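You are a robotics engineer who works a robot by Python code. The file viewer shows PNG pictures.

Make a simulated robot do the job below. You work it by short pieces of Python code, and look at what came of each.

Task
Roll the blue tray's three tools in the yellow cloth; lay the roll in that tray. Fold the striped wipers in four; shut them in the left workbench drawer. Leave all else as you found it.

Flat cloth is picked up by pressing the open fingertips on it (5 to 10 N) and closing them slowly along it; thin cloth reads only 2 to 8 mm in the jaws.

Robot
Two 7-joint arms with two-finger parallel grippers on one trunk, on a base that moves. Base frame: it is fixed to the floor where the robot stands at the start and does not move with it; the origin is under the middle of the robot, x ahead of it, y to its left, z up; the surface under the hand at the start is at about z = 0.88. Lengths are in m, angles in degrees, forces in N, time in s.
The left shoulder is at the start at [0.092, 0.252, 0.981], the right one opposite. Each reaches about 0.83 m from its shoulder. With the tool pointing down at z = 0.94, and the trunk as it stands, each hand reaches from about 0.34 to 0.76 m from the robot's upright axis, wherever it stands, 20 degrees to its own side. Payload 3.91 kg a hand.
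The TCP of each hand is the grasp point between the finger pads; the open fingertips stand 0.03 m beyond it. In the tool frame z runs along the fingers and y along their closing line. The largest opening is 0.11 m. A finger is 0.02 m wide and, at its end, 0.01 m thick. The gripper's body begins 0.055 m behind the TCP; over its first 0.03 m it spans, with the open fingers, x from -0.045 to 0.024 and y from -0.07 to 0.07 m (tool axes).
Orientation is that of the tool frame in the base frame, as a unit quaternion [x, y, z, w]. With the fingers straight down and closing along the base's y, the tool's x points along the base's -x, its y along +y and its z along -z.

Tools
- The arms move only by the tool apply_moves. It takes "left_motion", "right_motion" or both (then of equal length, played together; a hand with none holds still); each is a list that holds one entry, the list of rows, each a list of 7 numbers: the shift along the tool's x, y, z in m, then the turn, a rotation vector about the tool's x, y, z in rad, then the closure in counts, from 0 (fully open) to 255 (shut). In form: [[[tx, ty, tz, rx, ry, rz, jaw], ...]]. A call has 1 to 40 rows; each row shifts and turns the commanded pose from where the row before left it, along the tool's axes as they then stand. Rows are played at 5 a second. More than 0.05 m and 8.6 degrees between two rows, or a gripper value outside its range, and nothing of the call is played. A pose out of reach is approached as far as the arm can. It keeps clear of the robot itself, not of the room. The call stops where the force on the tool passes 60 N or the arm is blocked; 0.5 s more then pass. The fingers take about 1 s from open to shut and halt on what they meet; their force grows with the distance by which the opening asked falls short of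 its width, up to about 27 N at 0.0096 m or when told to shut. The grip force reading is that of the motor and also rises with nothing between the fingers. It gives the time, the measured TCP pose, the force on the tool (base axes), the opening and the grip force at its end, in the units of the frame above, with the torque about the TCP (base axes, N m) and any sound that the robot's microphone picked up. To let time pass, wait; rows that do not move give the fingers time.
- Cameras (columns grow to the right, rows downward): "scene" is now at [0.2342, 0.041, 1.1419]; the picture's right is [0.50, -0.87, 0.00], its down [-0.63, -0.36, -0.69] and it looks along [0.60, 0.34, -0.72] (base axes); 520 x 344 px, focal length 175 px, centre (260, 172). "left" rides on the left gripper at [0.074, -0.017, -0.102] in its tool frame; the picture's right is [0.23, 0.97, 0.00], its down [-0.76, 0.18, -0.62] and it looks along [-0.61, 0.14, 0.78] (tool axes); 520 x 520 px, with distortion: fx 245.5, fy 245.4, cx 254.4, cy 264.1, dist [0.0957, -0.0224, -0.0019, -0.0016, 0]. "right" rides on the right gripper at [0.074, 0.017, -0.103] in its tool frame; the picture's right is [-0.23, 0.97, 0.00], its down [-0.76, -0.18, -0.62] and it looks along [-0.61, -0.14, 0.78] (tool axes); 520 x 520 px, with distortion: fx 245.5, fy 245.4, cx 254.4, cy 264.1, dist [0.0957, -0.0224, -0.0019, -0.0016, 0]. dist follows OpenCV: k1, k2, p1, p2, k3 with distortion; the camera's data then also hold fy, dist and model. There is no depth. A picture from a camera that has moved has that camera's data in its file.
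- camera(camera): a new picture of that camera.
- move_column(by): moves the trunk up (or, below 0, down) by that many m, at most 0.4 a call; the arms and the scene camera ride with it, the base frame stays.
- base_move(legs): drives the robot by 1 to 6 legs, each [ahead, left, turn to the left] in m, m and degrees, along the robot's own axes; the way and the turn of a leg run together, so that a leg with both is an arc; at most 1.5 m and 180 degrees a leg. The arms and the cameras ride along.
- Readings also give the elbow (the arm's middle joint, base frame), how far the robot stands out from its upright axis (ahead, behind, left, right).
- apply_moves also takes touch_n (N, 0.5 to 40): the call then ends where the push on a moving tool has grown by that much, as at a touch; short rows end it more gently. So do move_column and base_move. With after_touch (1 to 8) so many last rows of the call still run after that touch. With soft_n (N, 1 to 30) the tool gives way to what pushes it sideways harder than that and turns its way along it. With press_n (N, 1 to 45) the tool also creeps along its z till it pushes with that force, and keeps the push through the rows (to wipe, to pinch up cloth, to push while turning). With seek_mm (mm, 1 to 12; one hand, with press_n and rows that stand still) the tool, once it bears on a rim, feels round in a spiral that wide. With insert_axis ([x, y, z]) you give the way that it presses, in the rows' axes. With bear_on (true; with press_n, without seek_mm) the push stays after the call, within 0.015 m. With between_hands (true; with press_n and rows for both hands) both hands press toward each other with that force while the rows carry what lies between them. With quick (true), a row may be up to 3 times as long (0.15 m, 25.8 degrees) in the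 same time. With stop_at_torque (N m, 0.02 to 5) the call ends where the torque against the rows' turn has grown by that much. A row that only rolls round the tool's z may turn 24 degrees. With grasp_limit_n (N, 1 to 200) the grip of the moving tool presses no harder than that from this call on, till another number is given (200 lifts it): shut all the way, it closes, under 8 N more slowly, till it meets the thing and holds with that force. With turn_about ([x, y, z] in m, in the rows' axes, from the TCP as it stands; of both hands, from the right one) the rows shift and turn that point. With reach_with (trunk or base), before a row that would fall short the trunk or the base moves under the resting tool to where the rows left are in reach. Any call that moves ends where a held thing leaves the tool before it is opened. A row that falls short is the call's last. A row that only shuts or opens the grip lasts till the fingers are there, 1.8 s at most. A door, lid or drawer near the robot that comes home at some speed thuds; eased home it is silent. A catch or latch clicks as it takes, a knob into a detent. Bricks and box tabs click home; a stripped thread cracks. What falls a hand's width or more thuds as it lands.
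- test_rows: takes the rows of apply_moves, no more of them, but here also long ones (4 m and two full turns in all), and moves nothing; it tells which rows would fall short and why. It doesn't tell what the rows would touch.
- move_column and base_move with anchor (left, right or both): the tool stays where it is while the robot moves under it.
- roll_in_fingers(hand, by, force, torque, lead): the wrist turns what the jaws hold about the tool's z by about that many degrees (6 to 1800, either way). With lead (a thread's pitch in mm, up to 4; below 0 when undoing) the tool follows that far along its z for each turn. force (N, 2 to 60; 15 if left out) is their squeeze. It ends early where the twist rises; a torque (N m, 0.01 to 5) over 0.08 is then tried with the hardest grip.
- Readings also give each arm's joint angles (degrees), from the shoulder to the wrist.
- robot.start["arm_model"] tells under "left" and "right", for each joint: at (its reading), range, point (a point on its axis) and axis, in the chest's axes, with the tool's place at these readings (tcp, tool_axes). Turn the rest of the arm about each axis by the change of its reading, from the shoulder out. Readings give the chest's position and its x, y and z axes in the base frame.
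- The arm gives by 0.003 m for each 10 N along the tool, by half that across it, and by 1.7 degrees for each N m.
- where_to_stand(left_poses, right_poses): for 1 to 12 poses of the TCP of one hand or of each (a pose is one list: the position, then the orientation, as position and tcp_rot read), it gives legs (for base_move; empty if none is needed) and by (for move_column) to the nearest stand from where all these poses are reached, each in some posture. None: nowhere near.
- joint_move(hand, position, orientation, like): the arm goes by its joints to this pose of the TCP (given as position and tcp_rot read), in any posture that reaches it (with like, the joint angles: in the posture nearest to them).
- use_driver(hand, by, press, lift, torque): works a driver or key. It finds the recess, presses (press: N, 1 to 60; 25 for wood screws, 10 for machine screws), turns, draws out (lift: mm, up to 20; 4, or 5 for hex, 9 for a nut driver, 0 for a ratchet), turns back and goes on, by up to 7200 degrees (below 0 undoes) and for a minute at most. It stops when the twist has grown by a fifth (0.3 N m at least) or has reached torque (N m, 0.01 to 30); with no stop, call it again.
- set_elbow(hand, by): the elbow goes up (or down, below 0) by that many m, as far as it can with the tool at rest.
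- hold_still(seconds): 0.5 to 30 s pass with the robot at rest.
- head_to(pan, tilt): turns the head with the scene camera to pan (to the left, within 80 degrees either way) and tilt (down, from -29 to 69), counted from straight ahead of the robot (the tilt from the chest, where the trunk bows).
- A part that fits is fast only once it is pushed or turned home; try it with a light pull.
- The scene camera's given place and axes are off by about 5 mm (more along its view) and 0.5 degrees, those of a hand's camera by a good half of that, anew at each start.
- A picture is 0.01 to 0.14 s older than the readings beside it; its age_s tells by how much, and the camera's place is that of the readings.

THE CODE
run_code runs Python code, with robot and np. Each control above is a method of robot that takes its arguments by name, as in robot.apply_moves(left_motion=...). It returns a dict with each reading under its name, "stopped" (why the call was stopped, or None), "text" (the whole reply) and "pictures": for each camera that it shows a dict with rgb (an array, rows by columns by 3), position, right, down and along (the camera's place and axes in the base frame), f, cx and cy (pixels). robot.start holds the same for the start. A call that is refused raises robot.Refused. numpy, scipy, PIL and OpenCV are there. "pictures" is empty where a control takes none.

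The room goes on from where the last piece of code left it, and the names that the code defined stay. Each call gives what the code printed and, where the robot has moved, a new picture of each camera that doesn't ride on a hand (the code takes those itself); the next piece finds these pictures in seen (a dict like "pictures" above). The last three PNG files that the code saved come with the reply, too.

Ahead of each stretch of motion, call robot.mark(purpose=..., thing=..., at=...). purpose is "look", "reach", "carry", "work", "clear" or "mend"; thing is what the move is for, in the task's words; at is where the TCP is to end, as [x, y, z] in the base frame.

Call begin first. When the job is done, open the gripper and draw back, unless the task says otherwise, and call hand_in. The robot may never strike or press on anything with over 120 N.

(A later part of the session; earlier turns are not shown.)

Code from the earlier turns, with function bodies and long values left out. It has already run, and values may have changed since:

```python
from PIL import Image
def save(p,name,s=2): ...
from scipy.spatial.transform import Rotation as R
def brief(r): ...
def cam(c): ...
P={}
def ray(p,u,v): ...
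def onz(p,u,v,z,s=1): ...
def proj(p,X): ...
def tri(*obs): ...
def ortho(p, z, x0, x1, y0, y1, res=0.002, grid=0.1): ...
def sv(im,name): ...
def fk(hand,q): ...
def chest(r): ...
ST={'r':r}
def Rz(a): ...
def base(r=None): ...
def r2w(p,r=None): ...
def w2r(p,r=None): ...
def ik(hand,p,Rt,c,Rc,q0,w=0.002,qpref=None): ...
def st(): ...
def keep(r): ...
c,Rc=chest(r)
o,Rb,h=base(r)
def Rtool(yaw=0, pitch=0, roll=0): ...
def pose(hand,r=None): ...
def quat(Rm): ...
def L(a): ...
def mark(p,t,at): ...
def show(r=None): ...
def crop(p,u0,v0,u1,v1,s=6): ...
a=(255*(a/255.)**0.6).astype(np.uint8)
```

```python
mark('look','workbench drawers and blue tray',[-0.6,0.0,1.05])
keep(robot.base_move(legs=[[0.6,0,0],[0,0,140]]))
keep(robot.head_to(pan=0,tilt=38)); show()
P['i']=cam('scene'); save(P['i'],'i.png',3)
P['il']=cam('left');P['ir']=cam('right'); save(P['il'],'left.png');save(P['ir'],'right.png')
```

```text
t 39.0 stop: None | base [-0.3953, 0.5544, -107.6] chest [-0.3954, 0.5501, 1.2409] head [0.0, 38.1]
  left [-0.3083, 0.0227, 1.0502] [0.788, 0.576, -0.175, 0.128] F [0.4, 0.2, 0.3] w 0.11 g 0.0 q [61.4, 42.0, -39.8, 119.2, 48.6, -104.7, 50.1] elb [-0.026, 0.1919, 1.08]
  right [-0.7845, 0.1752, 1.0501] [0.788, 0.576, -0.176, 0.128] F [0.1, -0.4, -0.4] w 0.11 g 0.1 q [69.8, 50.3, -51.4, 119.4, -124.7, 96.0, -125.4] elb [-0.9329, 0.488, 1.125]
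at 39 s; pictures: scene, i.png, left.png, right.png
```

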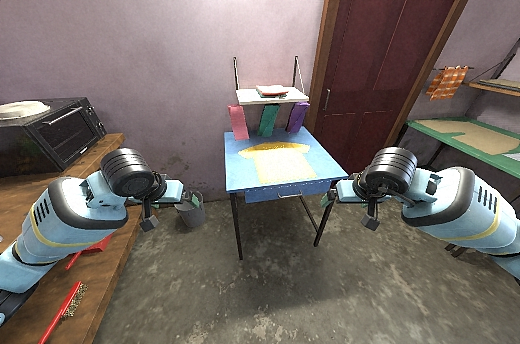

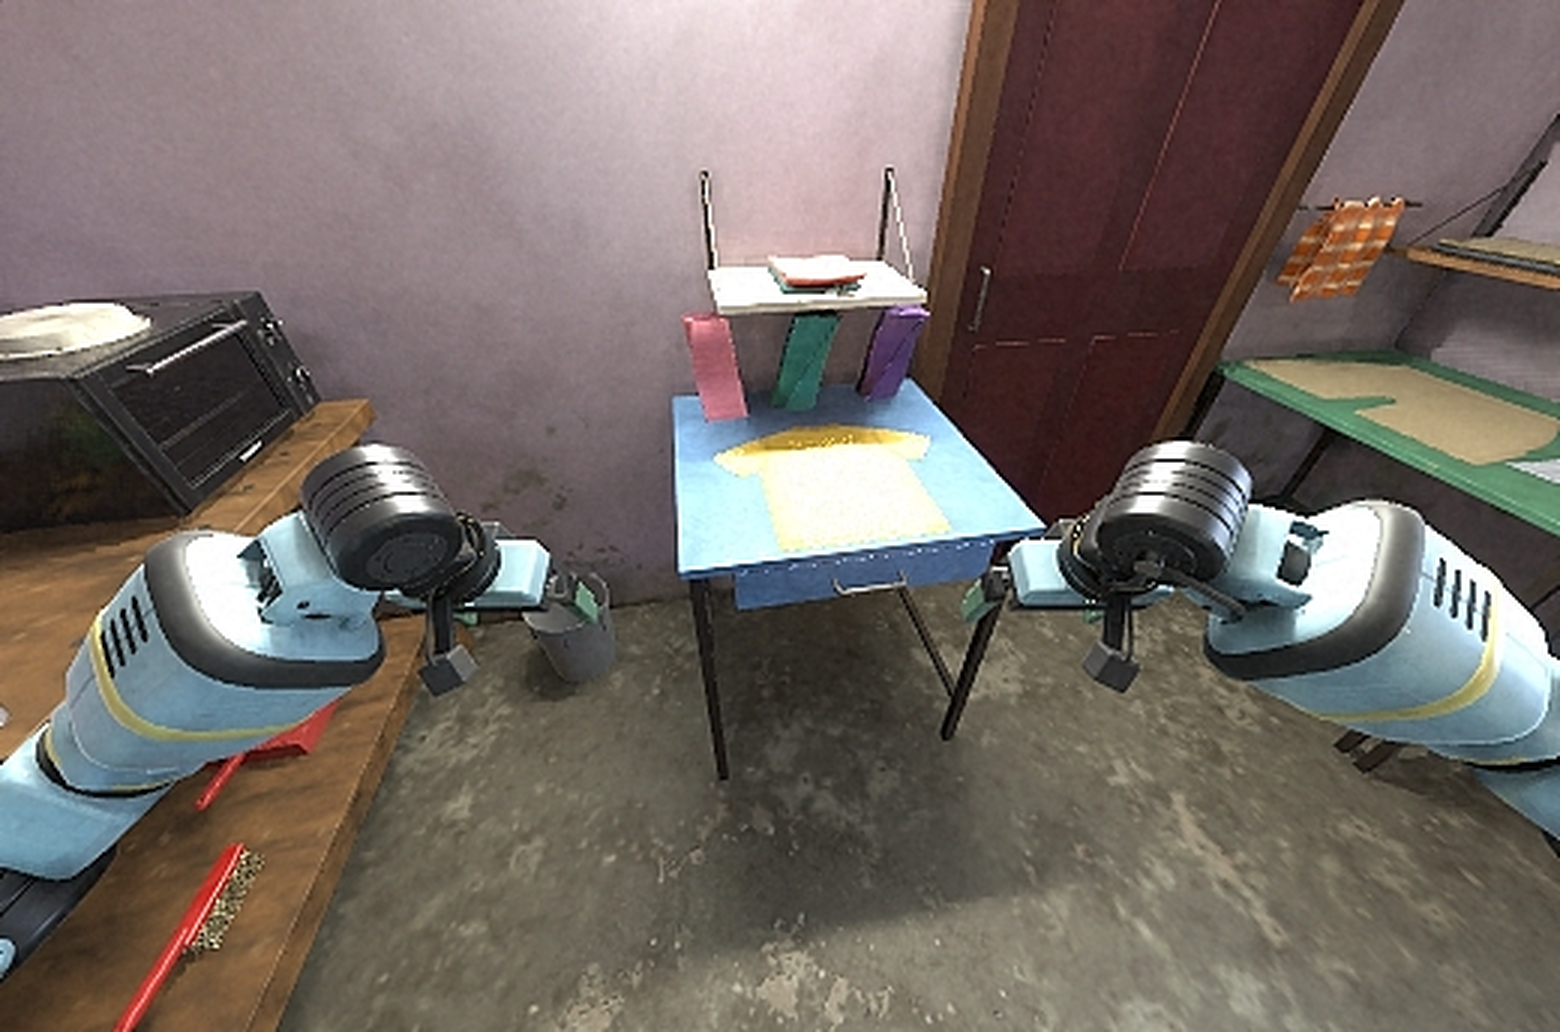

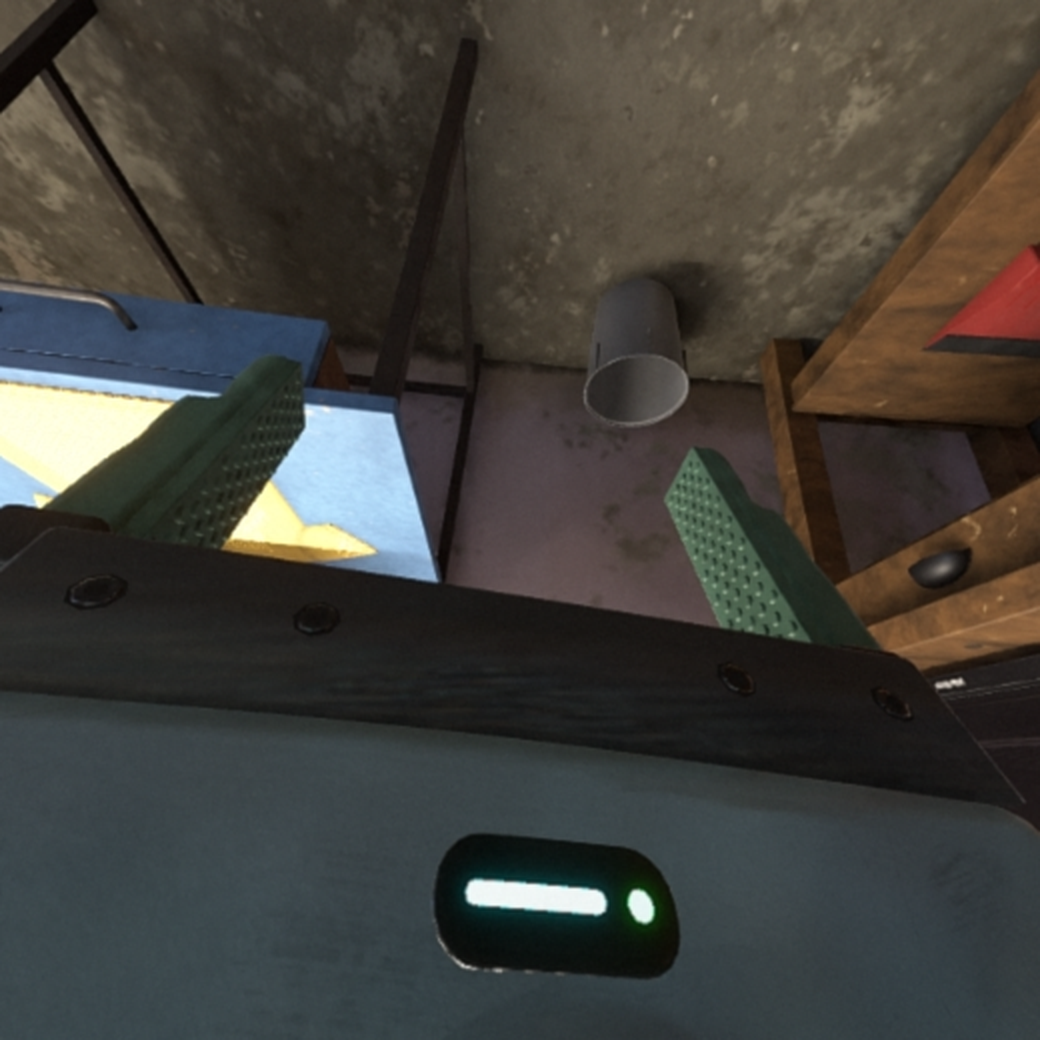

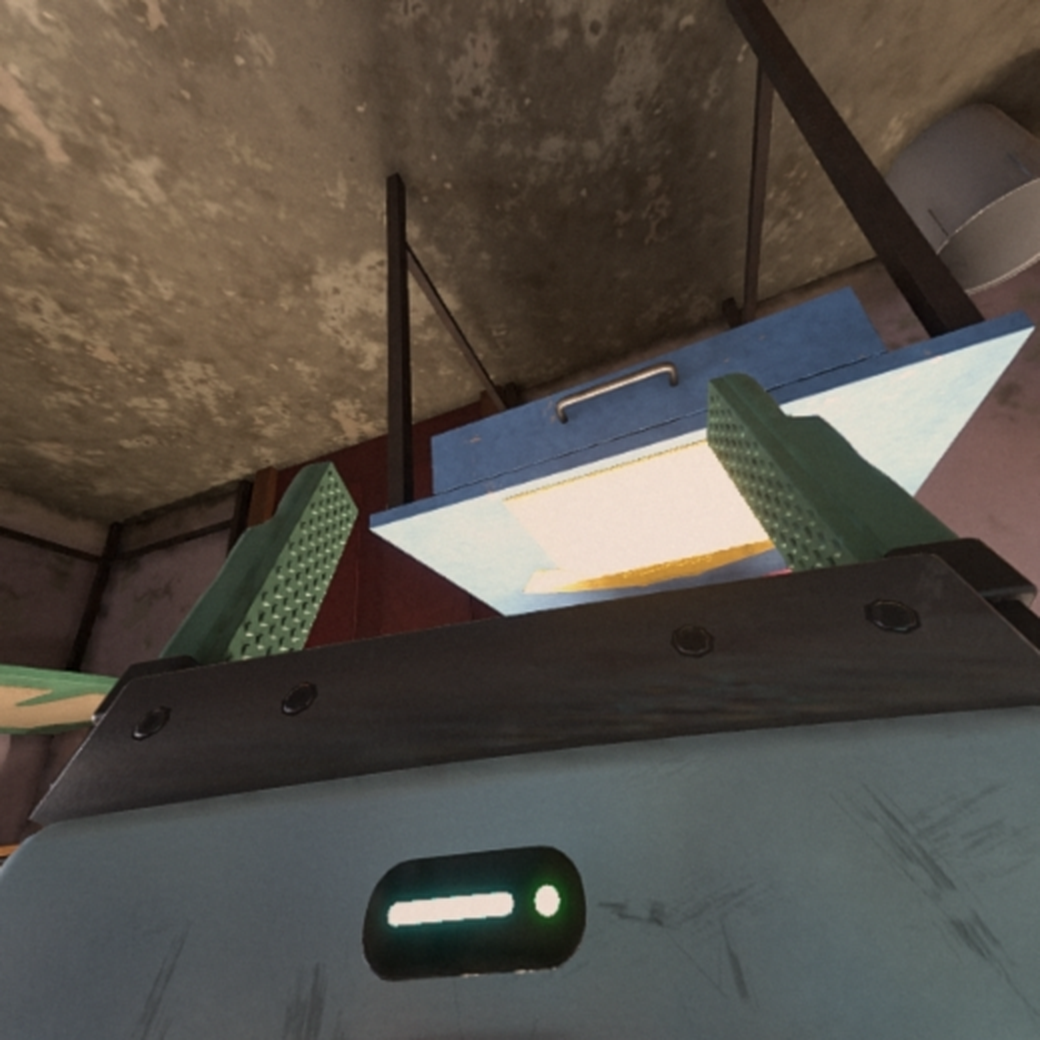

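```python
mark('look','workbench drawers and blue tray',[0.1,0.4,1.05])
keep(robot.base_move(legs=[[0,0,75]])); show()
P['j']=cam('scene'); save(P['j'],'j.png',3)
P['jl']=cam('left');P['jr']=cam('right'); save(P['jl'],'left.png');save(P['jr'],'right.png')
```

```text
t 42.5 stop: None | base [-0.395, 0.5543, -32.6] chest [-0.39, 0.552, 1.2407] head [0.0, 38.1]
  left [0.1418, 0.5013, 1.0501] [0.273, 0.937, -0.061, 0.207] F [0.3, 0.3, 0.2] w 0.11 g 0.0 q [61.4, 42.1, -39.8, 119.2, 48.6, -104.6, 50.0] elb [0.0499, 0.8171, 1.0799]
  right [-0.1275, 0.0802, 1.0502] [0.273, 0.937, -0.061, 0.208] F [0.5, 0.0, -0.5] w 0.11 g 0.1 q [69.8, 50.3, -51.4, 119.4, -124.7, 96.0, -125.4] elb [-0.468, 0.017, 1.1249]
at 42 s; pictures: scene, j.png, left.png, right.png
```

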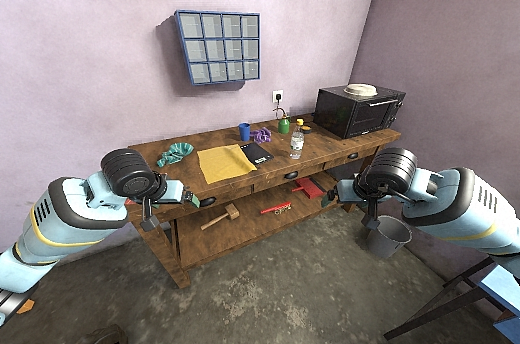

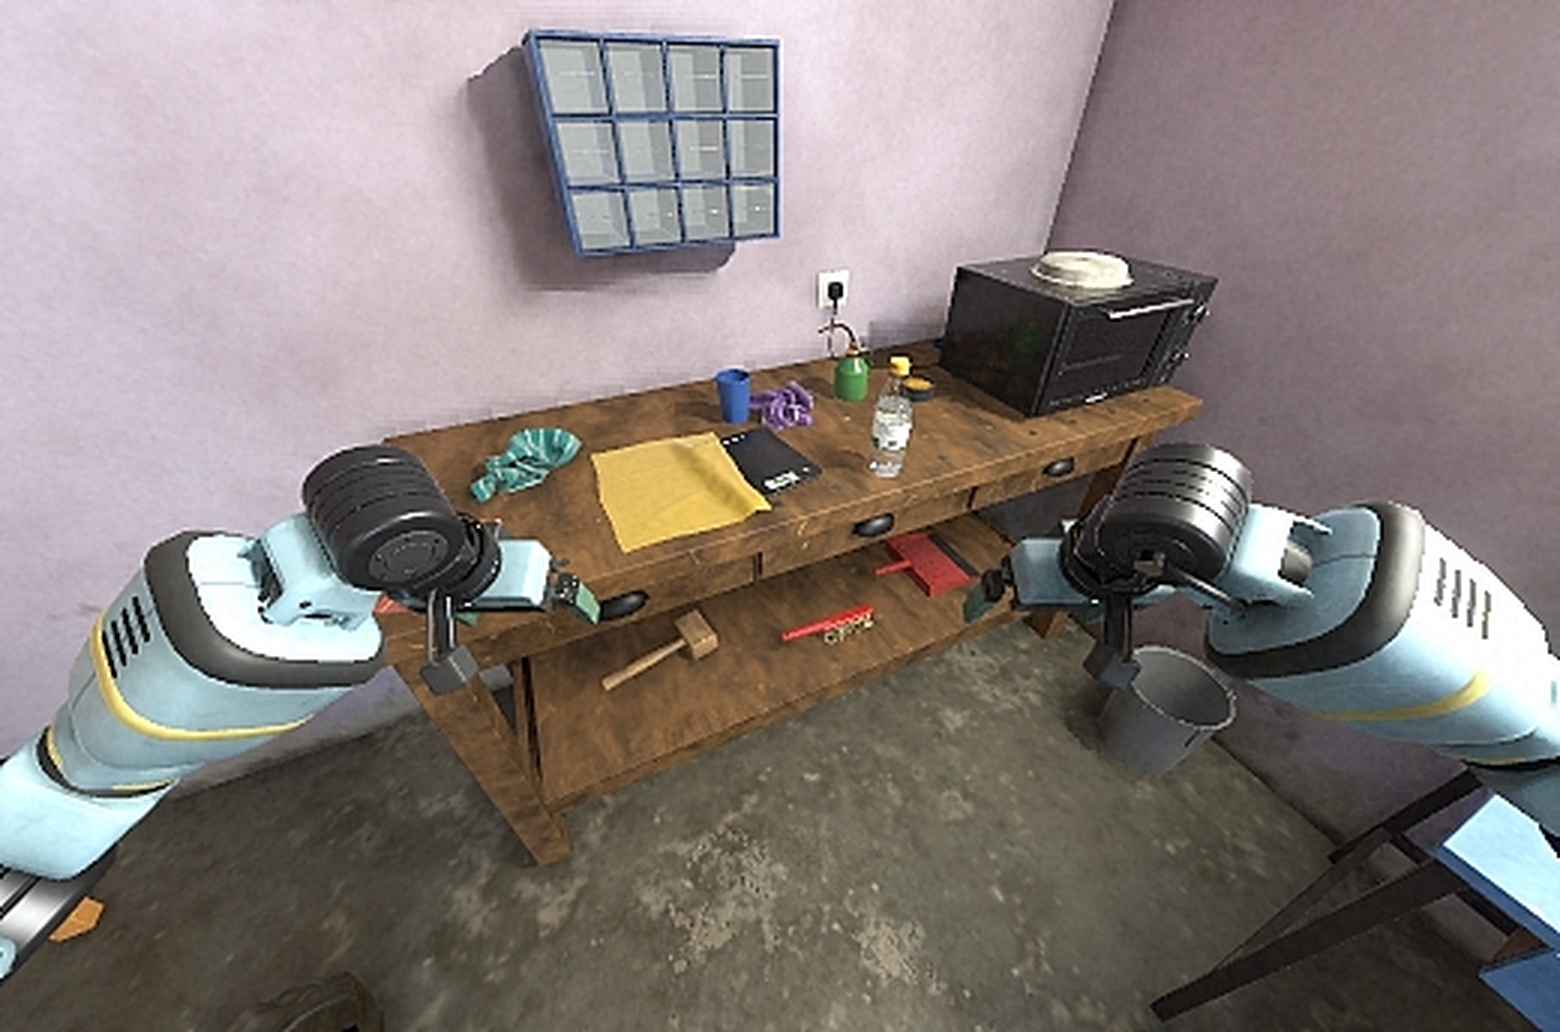

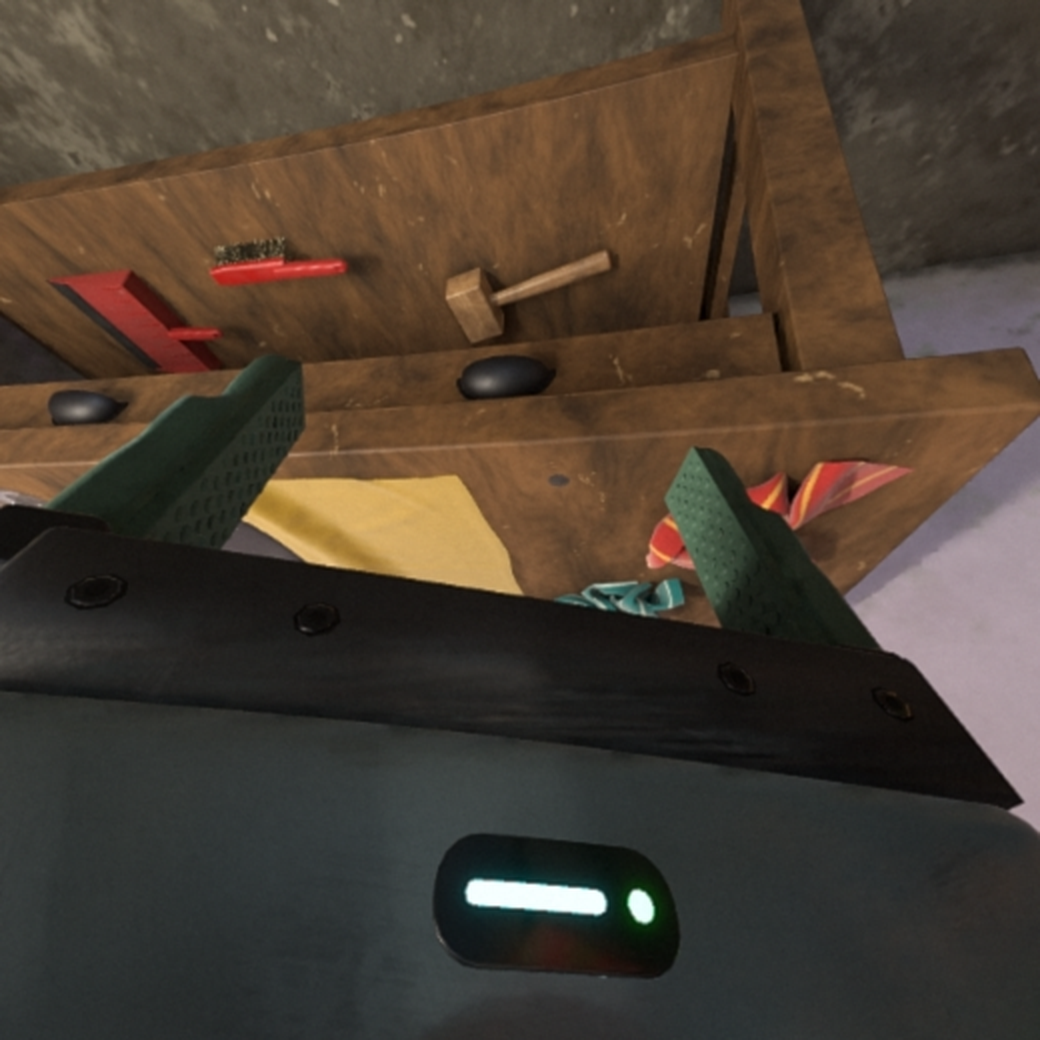

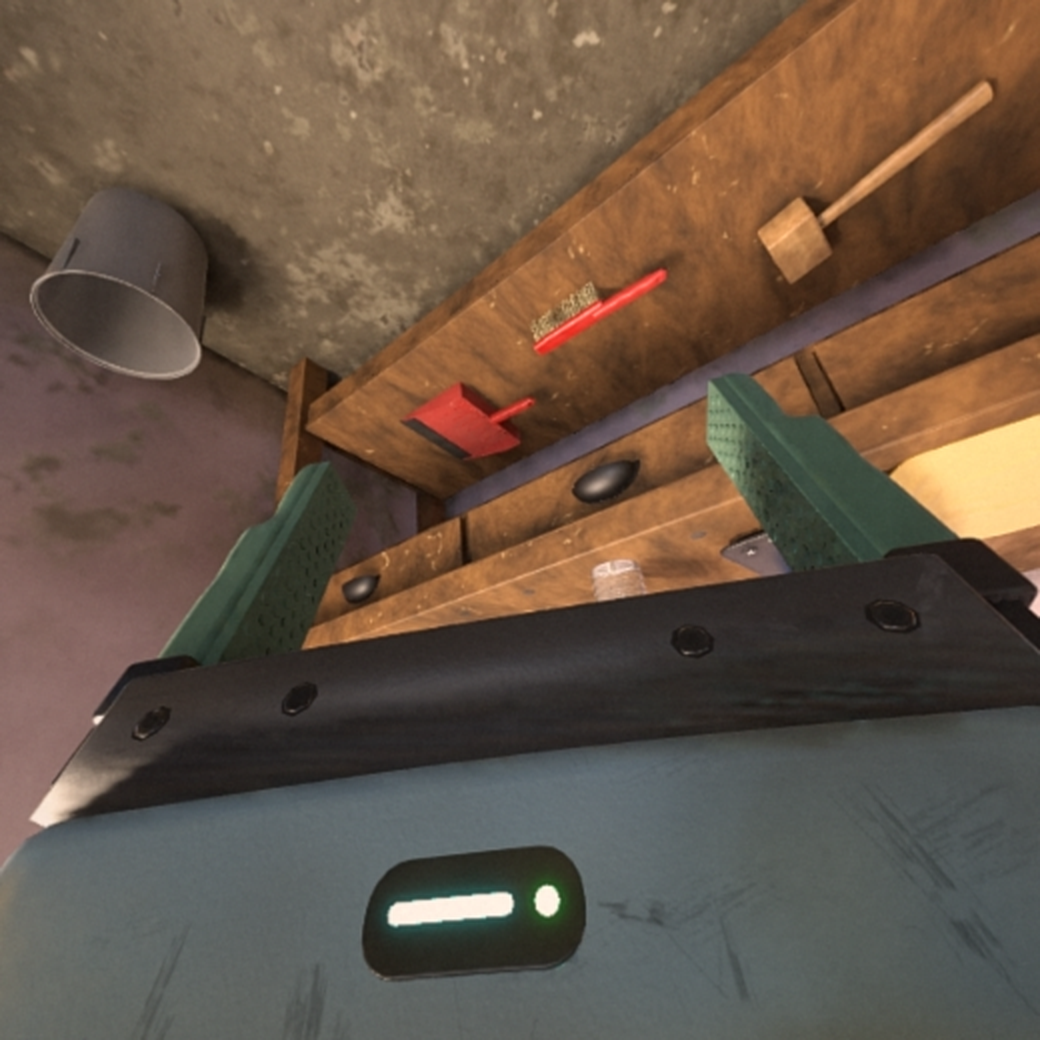

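```python
for n,(u,v) in dict(FR=(1203,400),FRback=(1046,252),ovFL=(1033,415),ovBL=(940,365),bot=(886,470),oil=(850,395),tin=(918,395),cup=(734,417),BL=(385,438),tray=(935,343)).items():
    print(n,onz(P['j'],u,v,.88,3))
print('FR',tri((P['j'],1203,400,3),(P['i'],372,402,3),(P['d'],860,490,3),(P['a'],1500,453,3)))
print('ov top FL',tri((P['j'],1068,305,3),(P['i'],75,378,3),(P['a'],1405,185,3)))
print('ov top BL',tri((P['j'],957,266,3),(P['a'],967,162,3)))
print('ov top FR',tri((P['j'],1217,279,3),(P['i'],258,292,3),(P['d'],825,362,3)))
print('ov top BR',[onz(P['d'],665,343,z,3) for z in (1.12,1.15,1.18)])
print('bottle top',tri((P['j'],900,360,3),(P['a'],840,430,3),(P['cr'],100,322,2)))
print('oil tip',tri((P['j'],820,331,3),(P['d'],140,748,3)))
print('plug',tri((P['j'],820,307,3),(P['d'],203,578,3)))
print('left pull',tri((P['j'],622,604,3),(P['jl'],505,377,2)))
print('mid pull',tri((P['j'],874,524,3),(P['jl'],85,408,2),(P['jr'],605,481,2)))
print('right pull',tri((P['j'],1058,467,3),(P['jr'],360,588,2),(P['il'],940,568,2)))
print('bucket',onz(P['j'],1135,745,0,3),onz(P['i'],585,660,0,3))
print('blue table legs',onz(P['i'],724,778,0,3),onz(P['i'],946,740,0,3),onz(P['j'],1158,1012,0,3))
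print('blue table corner',tri((P['i'],679,571,3),(P['il'],397,399,2),(P['ir'],1034,325,2)),tri((P['i'],1045,527,3),(P['ir'],370,527,2)))
print('cabinet', tri((P['j'],577,254,3),(P['c'],1046,443,3),(P['b'],1078,162,3)))
sv(crop(P['j'],220,70,420,190,8),'c1.png')
```

```text
FR [ 0.15  -0.978  0.88 ]
FRback [ 1.3525 -2.0568  0.88  ]
ovFL [ 0.3176 -0.5735  0.88  ]
ovBL [ 0.637 -0.611  0.88 ]
bot [ 0.3239 -0.1426  0.88  ]
oil [ 0.6209 -0.2913  0.88  ]
tin [ 0.5329 -0.4292  0.88  ]
cup [ 0.6713 -0.0018  0.88  ]
BL [0.9817 0.6592 0.88  ]
tray [ 0.7634 -0.7213  0.88  ]
FR (array([ 0.1479, -0.9855,  0.8748]), [0.0049, 0.0083, 0.0041, 0.0026])
ov top FL (array([ 0.2889, -0.5285,  1.1331]), [0.0042, 0.0046, 0.0026])
ov top BL (array([ 0.5948, -0.5578,  1.1385]), [0.0029, 0.0029])
ov top FR (array([ 0.2268, -0.9534,  1.1362]), [0.0016, 0.0034, 0.0046])
ov top BR [array([ 0.5633, -1.0433,  1.12  ]), array([ 0.5159, -0.9519,  1.15  ]), array([ 0.4686, -0.8605,  1.18  ])]
bottle top (array([ 0.3221, -0.1417,  1.0973]), [0.0041, 0.0025, 0.0022])
oil tip (array([ 0.6052, -0.1816,  1.0567]), [0.0009, 0.0009])
plug (array([ 0.8558, -0.3649,  1.0155]), [0.0, 0.0])
left pull (array([0.3689, 0.3821, 0.7663]), [0.0046, 0.0046])
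mid pull (array([ 0.3059, -0.1217,  0.7641]), [0.007, 0.0073, 0.0044])
right pull (array([ 0.2522, -0.6472,  0.7536]), [0.0058, 0.0075, 0.0037])
bucket [-0.1685 -0.7817  0.    ] [-0.1496 -0.7839 -0.    ]
blue table legs [-0.4969 -0.2703  0.    ] [-1.1254 -0.1822  0.    ] [-0.5041 -0.2708  0.    ]
blue table corner (array([-0.4721, -0.2443,  0.7921]), [0.0095, 0.0135, 0.0058]) (array([-1.1649, -0.1679,  0.7877]), [0.0032, 0.0032])
cabinet (array([0.7844, 0.2329, 1.2194]), [0.0018, 0.0019, 0.0024])
at 42 s; pictures: c1.png
```

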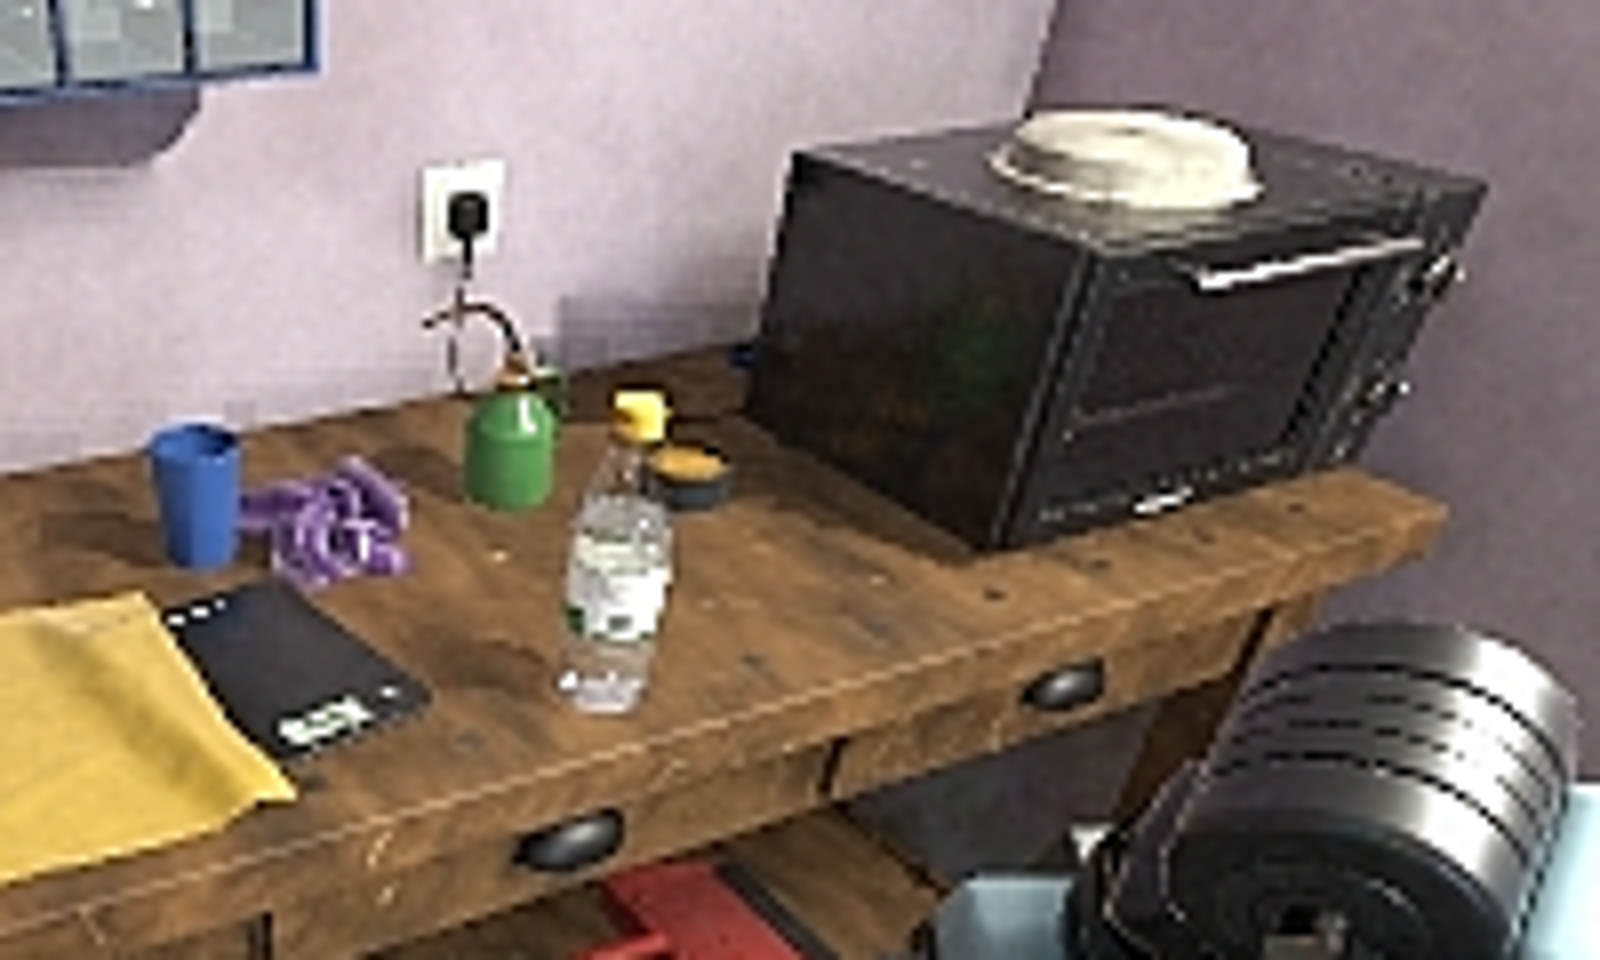

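```python
from scipy.spatial.transform import Slerp
HB=-7.45
RB=Rz(HB); OB=np.array([0.372,0.729,0.])
def B(d,s,z): return OB+RB@np.array([d,-s,z])      # d: depth from the front edge, s: to the right from the left end
def toB(p): v=RB.T@(np.array(p)-OB); return np.array([v[0],-v[1],v[2]])
JAW={'left':0,'right':0}
def jw(w): return float(np.clip(255*(1-w/0.11),0,255))
def seg_n(a,b,step,astep):
    return max(np.linalg.norm(b[0]-a[0])/step, np.degrees(R.from_matrix(a[1].T@b[1]).magnitude())/astep)
def norm_wps(hand,wps,start=None):
    p,Rm=start or pose(hand); out=[(p,Rm,JAW[hand])]
    for w in wps:
        w=list(w)+[None]*(3-len(w))
        out.append((out[-1][0] if w[0] is None else np.array(w[0],float), out[-1][1] if w[1] is None else w[1], out[-1][2] if w[2] is None else w[2]))
    return out
def interp(W,ns):
    out=[]
    for a,b,n in zip(W[:-1],W[1:],ns):
        rv=R.from_matrix(a[1].T@b[1]).as_rotvec()
        for k in range(1,n+1):
            t=k/n; out.append((a[0]+(b[0]-a[0])*t,a[1]@R.from_rotvec(rv*t).as_matrix(),a[2]+(b[2]-a[2])*t))
    return out
def to_rows(p,Rm,S):
    rows=[]
    for q,Q,j in S:
        rows.append(L(Rm.T@(q-p))+L(R.from_matrix(Rm.T@Q).as_rotvec())+[int(round(j))]); p,Rm=q,Q
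    return rows
def plan(left=None,right=None,step=0.04,astep=7.5,ns=None,hold=0,start=None):
    Ws={h:norm_wps(h,w,(start or {}).get(h)) for h,w in (('left',left),('right',right)) if w}
    N={h:[max(1,int(np.ceil(seg_n(a,b,step,astep)-1e-6))) for a,b in zip(W[:-1],W[1:])] for h,W in Ws.items()}
    if len(Ws)==2:
        if len(N['left'])==len(N['right']):
            m=[max(a,b) for a,b in zip(N['left'],N['right'])]; N={'left':m,'right':list(m)}
        else:
            T=max(sum(v) for v in N.values())
            for h in N:
                i=0
                while sum(N[h])<T: N[h][i%len(N[h])]+=1; i+=1
    if ns: N={h:[max(a,b or 0) for a,b in zip(N[h],ns)] for h in N}
    S={h:interp(Ws[h],N[h]) for h in Ws}
    for h in S: S[h]+= [S[h][-1]]*hold
    return {h:to_rows(Ws[h][0][0],Ws[h][0][1],S[h]) for h in S},S
def go(left=None,right=None,step=0.04,astep=7.5,ns=None,hold=0,test=False,start=None,quiet=False,**kw):
    rows,S=plan(left,right,step,astep,ns,hold,start); n=len(next(iter(rows.values())))
    if test:
        r=robot.test_rows(**{h+'_motion':[rows[h][:40]] for h in rows}); print(n,'rows:',r['text']); return r
    for i in range(0,n,40):
        r=keep(robot.apply_moves(**{h+'_motion':[rows[h][i:i+40]] for h in rows},**kw))
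        for h in rows: JAW[h]=rows[h][min(i+39,n-1)][6]
        if r['stopped']: break
    if not quiet or r['stopped']: show(r)
    for h in rows:
        e=np.linalg.norm(pose(h)[0]-S[h][-1][0])
        if e>0.004: print('  !!',h,'off by',(pose(h)[0]-S[h][-1][0]).round(4))
    return r
def drive_leg(x,y,hd):
    # one arc leg (constant twist) to the given stand
    o,Rb,h=base(); d=Rb.T@(np.array([x,y,0])-o); th=np.radians((hd-h+180)%360-180)
    if abs(th)<1e-4: return [float(d[0]),float(d[1]),0.]
    V=np.array([[np.sin(th),-(1-np.cos(th))],[1-np.cos(th),np.sin(th)]])/th
    v=np.linalg.solve(V,d[:2]); return [float(v[0]),float(v[1]),float(np.degrees(th))]
for n,p in dict(origin=(0,0,0),bottle=(0.322,-0.142,1.11),oil=(0.62,-0.29,.88),oiltip=(0.605,-0.18,1.057),tin=(0.533,-0.429,.88),cup=(0.67,0,.88),ovFL=(0.289,-0.5285,1.133),ovBL=(0.595,-0.558,1.138),ovFR=(0.227,-0.953,1.136),tray=(0.764,-0.73,.88),plug=(0.856,-0.365,1.015),cab=(0.784,0.233,1.22),pull=(0.369,0.382,0.766),bucket=(-0.16,-0.78,0),btab=(-0.472,-0.244,0.79),BL=(0.99,0.665,.88),y1=(0.36,0.3486,.88),y2=(0.326,0.106,.88),y3=(0.673,0.306,.88)).items(): print(n,toB(p))
print(toB(onz(P['j'],779,237,1.22,3)),toB(onz(P['j'],577,254,1.22,3)))
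```

```text
origin [-0.2743  0.7711  0.    ]
bottle [0.0634 0.8701 1.11  ]
oil [0.378  0.9782 0.88  ]
oiltip [0.3489 0.8711 1.057 ]
tin [0.3098 1.1273 0.88  ]
cup [0.39   0.6842 0.88  ]
ovFL [0.0807 1.2576 1.133 ]
ovBL [0.388  1.2472 1.138 ]
ovFR [0.0743 1.6866 1.136 ]
tray [0.5779 1.3959 0.88  ]
plug [0.6218 1.022  1.015 ]
cab [0.4728 0.4384 1.22  ]
pull [0.042  0.3445 0.766 ]
bucket [-0.3319  1.5652  0.    ]
btab [-0.7107  1.0742  0.79  ]
BL [ 0.6211 -0.0167  0.88  ]
y1 [0.0374 0.3787 0.88  ]
y2 [0.0352 0.6237 0.88  ]
y3 [0.3533 0.3804 0.88  ]
[0.4547 0.8271 1.22  ] [0.468  0.4362 1.22  ]
at 42 s; pictures: none, as the robot has not moved
```

```python
def chest_at(x,y,hd,r=None):
    r=r or ST['r']; c,Rc=chest(r); o,Rb,h=base(r); Rn=Rz(hd)
    return np.array([x,y,0])+Rn@Rb.T@(c-o), Rn@Rb.T@Rc
r=ST['r']; c,Rc=chest(r); o,Rb,h=base(r)
print(r['stands out'])
qL=r['left_joint angles']
for pr,pit in [((0.35,0.38,1.28),15),((0.3,0.42,1.28),15)]:
    q,e,a=ik('left',r2w(pr),Rtool(h+15,pit),c,Rc,qL); print(pr,q.round(0),round(e,4),round(a,1),w2r(c+Rc@fk('left',q)[2][3]))
    go(left=[(r2w(pr),Rtool(h+15,pit))],test=True)
S1=B(-0.34,1.05,0); c2,Rc2=chest_at(S1[0],S1[1],HB-85)
q2,e,a=ik('left',B(0.46,1.3,1.23),Rtool(HB-75,18),c2,Rc2,q); print(q2.round(0),e,a,[toB(c2+Rc2@x) for x in fk('left',q2)[2][[1,3,5]]])
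print(drive_leg(S1[0],S1[1],HB-85))
```

```text
[0.5, 0.28, 0.54, 0.57]
(0.35, 0.38, 1.28) [ 136.   74.  -82.  119.  105. -112.   62.] 0.0 0.0 [0.1251 0.5639 1.3049]
8 rows: every row is in reach
(0.3, 0.42, 1.28) [ 167.   83. -110.  124.  108. -112.   56.] 0.0047 1.0 [0.0631 0.5802 1.2905]
9 rows: every row is in reach
[ 164.   87. -116.   57.   80. -103.  -23.] 5.610539142817961e-07 0.00013994373787624425 [array([-0.086 ,  1.0526,  1.2361]), array([0.2467, 1.0557, 1.2664]), array([0.4448, 1.2434, 1.4107])]
[0.9057350495739673, -0.12438229635431579, -59.849999999999994]
at 42 s; pictures: scene
```

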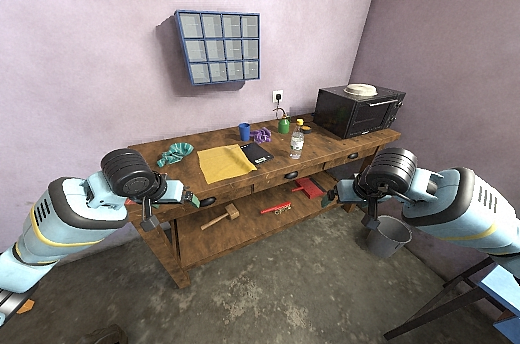

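```python
mark('look','blue tray',B(0.46,1.3,1.23))
go(left=[(r2w((0.35,0.38,1.28)),Rtool(h+15,15))])
print(w2r(ST['r']['left_elbow']))
```

```text
t 44.5 stop: None | base [-0.395, 0.5543, -32.6] chest [-0.3905, 0.552, 1.2407] head [-0.1, 38.1]
  left [0.1037, 0.6856, 1.2791] [0.152, 0.98, -0.019, 0.129] F [-0.1, 0.0, 0.0] w 0.11 g 0.1 q [125.6, 73.1, -70.7, 119.3, 103.2, -115.0, 63.0] elb [0.0219, 0.9549, 1.2929]
  right [-0.1286, 0.08, 1.0492] [0.273, 0.937, -0.062, 0.207] F [-0.1, -0.1, -0.2] w 0.11 g 0.1 q [69.7, 50.3, -51.4, 119.3, -124.7, 95.9, -125.4] elb [-0.4691, 0.0169, 1.1251]
  >> left joints allow a turn about the tool's z of: [230.0, -110.0]
[0.1354 0.5621 1.2929]
at 45 s; pictures: scene
```

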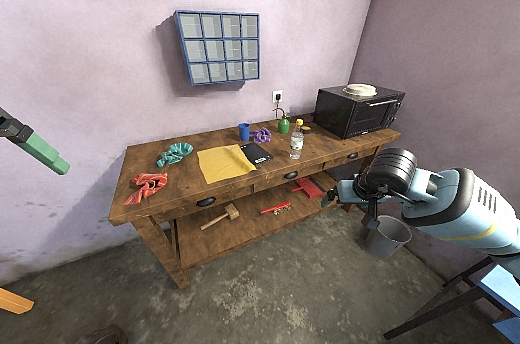

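```python
P['k']=cam('scene'); P['kl']=cam('left')
keep(robot.base_move(legs=[drive_leg(S1[0],S1[1],HB-85)])); show()
print(toB(base()[0]), ST['r']['stands out'])
P['m']=cam('scene'); P['ml']=cam('left'); P['mr']=cam('right'); save(P['m'],'m.png',3); save(P['ml'],'left.png'); save(P['kl'],'kl.png')
```

```text
t 49.4 stop: None | base [-0.0948, -0.2711, -92.0] chest [-0.0953, -0.2739, 1.2412] head [0.0, 38.0]
  left [0.2699, -0.6334, 1.28] [0.619, 0.774, -0.082, 0.104] F [0.2, -0.2, 0.1] w 0.11 g 0.1 q [125.5, 73.0, -70.6, 119.3, 103.1, -115.0, 63.0] elb [0.4608, -0.427, 1.2932]
  right [-0.37, -0.7392, 1.0505] [0.703, 0.677, -0.157, 0.15] F [0.0, 0.1, -0.1] w 0.11 g 0.0 q [69.7, 50.3, -51.4, 119.3, -124.8, 95.9, -125.4] elb [-0.5969, -0.4779, 1.1248]
  >> cut short: leg 1
[-0.3332  1.0522  0.    ] [0.5, 0.28, 0.63, 0.57]
at 49 s; pictures: scene, m.png, left.png, kl.png
```

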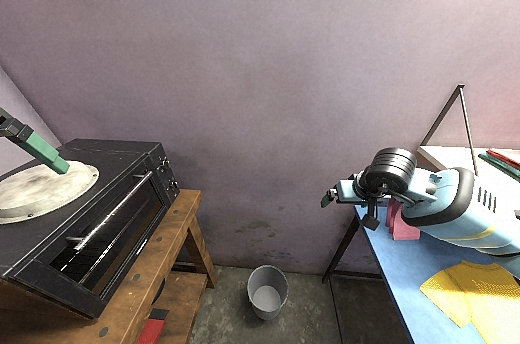

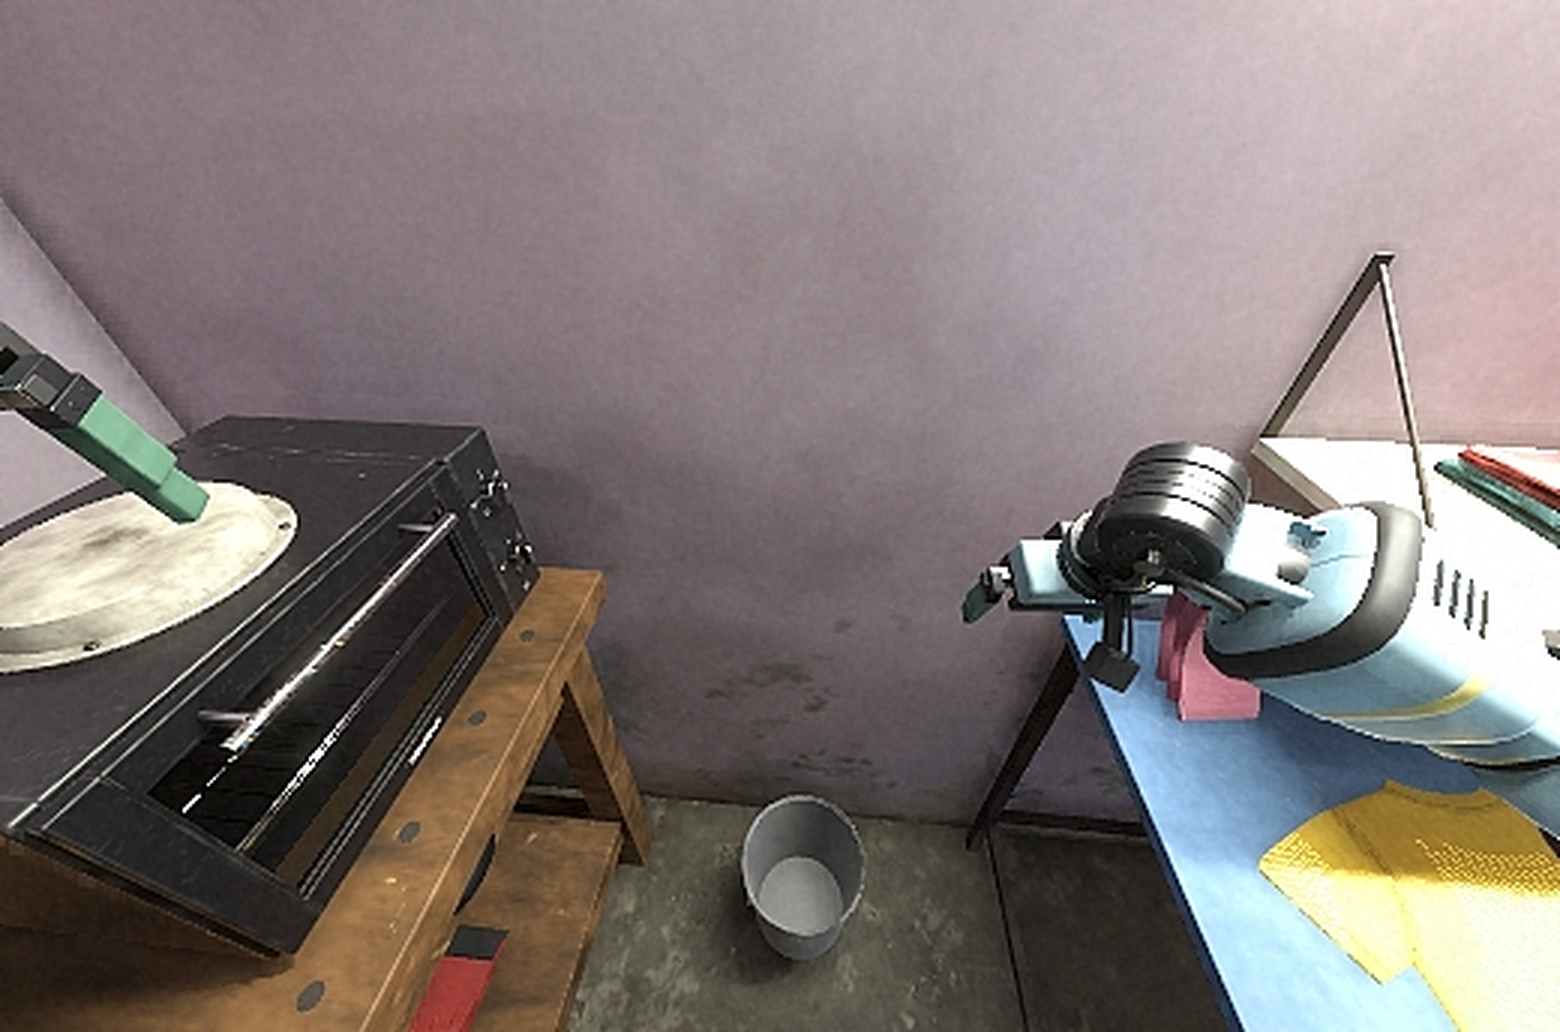

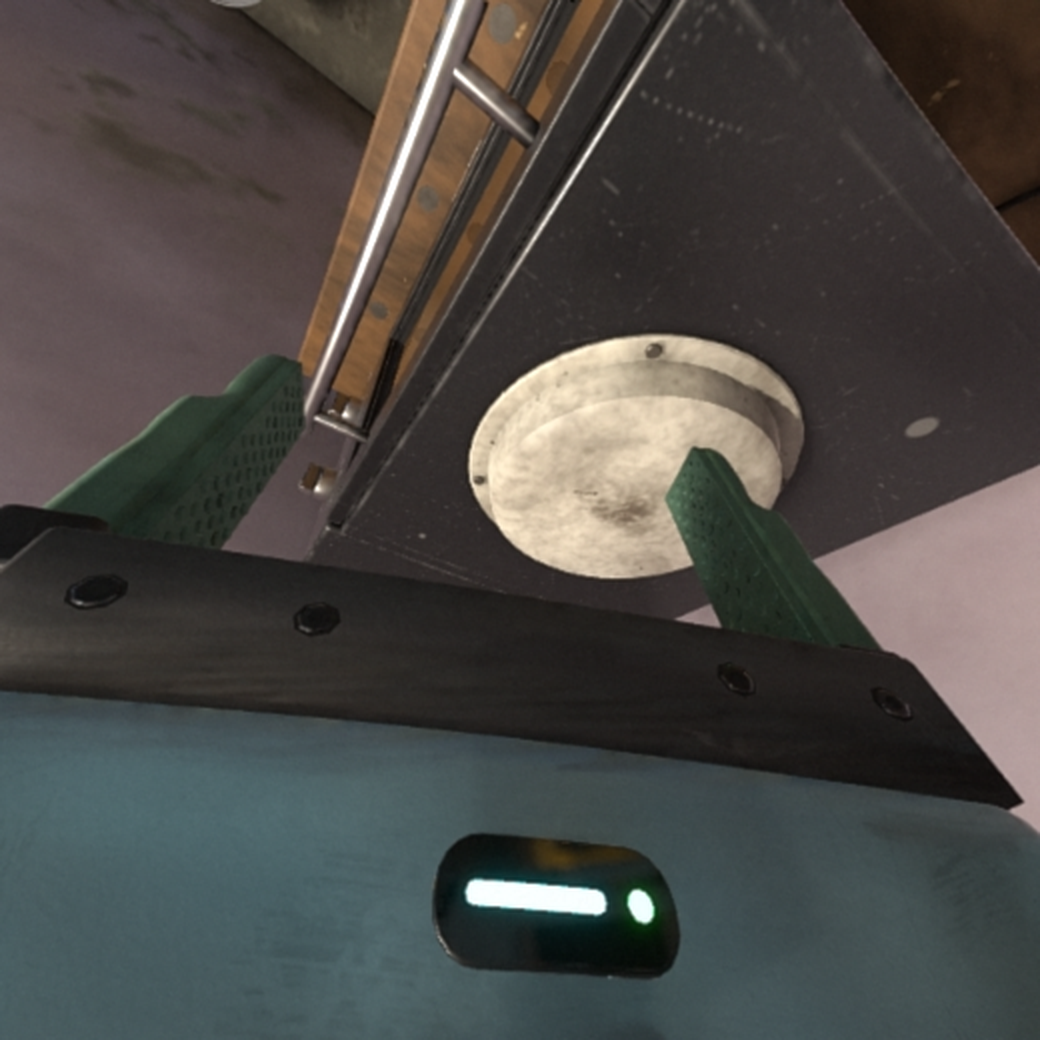

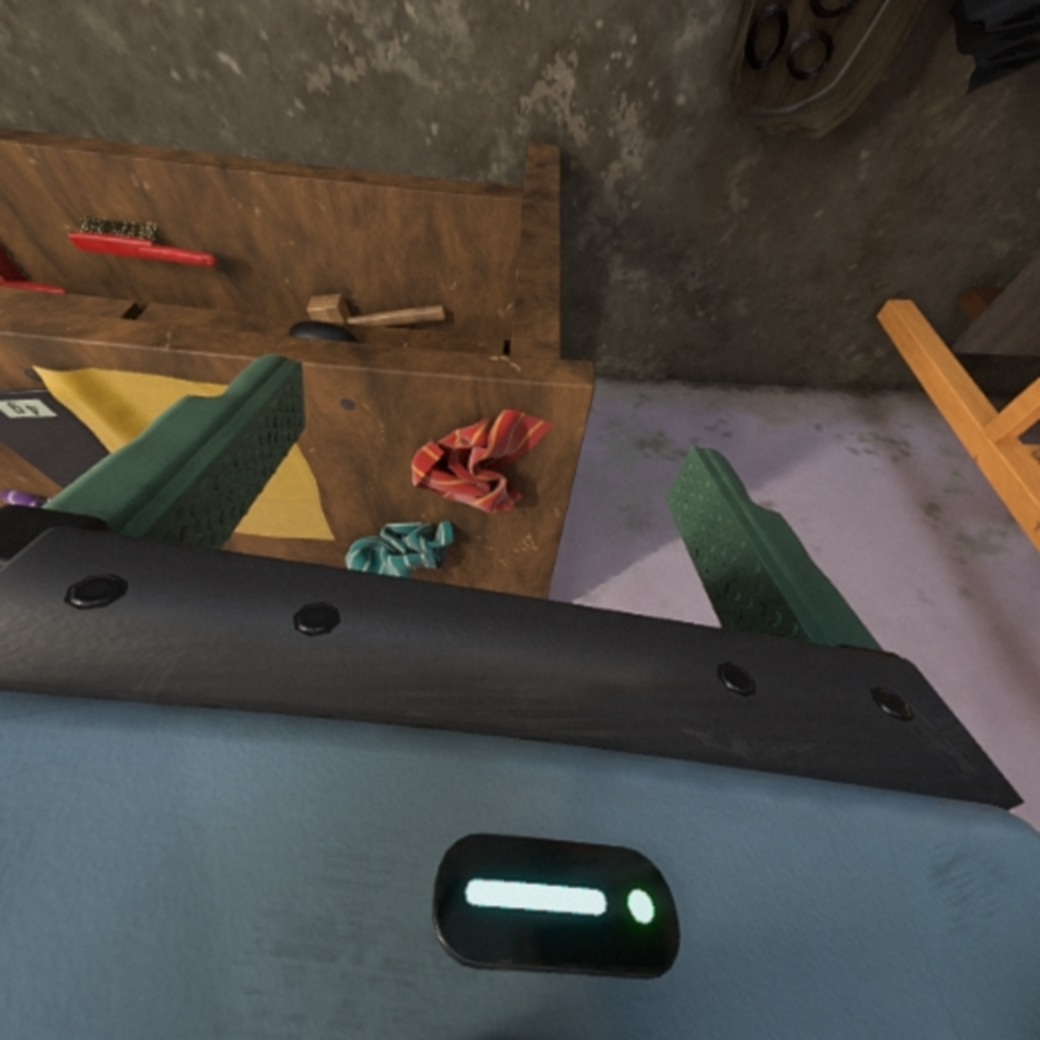

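```python
print(ST['r']['text'][-300:])
mark('look','blue tray',B(0.46,1.33,1.23))
go(left=[(B(0.46,1.33,1.23),Rtool(HB-80,10))])
P['n']=cam('left'); save(P['n'],'left.png'); print(toB(P['n']['position']))
```

```text
left (down, up): [-0.49, 0.025]
robot x, y, heading: [-0.0948, -0.2711, -92.0]
stands out: [0.5, 0.28, 0.63, 0.57]
chest position: [-0.0953, -0.2739, 1.2412]
chest axes: [[-0.0382, -0.9733, -0.2264], [0.9992, -0.0392, -0.0002], [-0.0086, -0.2262, 0.974]]
head pan, tilt: [0.0, 38.0]
cut short: leg 1
t 52.1 stop: None | base [-0.0949, -0.2715, -92.1] chest [-0.0957, -0.2755, 1.2411] head [-0.1, 38.1]
  left [0.6548, -0.6508, 1.2297] [0.689, 0.72, -0.06, 0.063] F [0.1, -0.2, 0.1] w 0.11 g 0.0 q [125.0, 76.9, -74.7, 44.2, 71.2, -109.9, -31.2] elb [0.469, -0.4111, 1.282]
  right [-0.3707, -0.7402, 1.0503] [0.703, 0.677, -0.157, 0.151] F [0.0, 0.0, -0.1] w 0.11 g 0.0 q [69.8, 50.3, -51.4, 119.4, -124.7, 95.9, -125.4] elb [-0.5969, -0.4779, 1.1248]
  >> left joints allow a turn about the tool's z of: [140.0, -200.0]
[0.427  1.2455 1.3177]
at 52 s; pictures: scene, left.png
```

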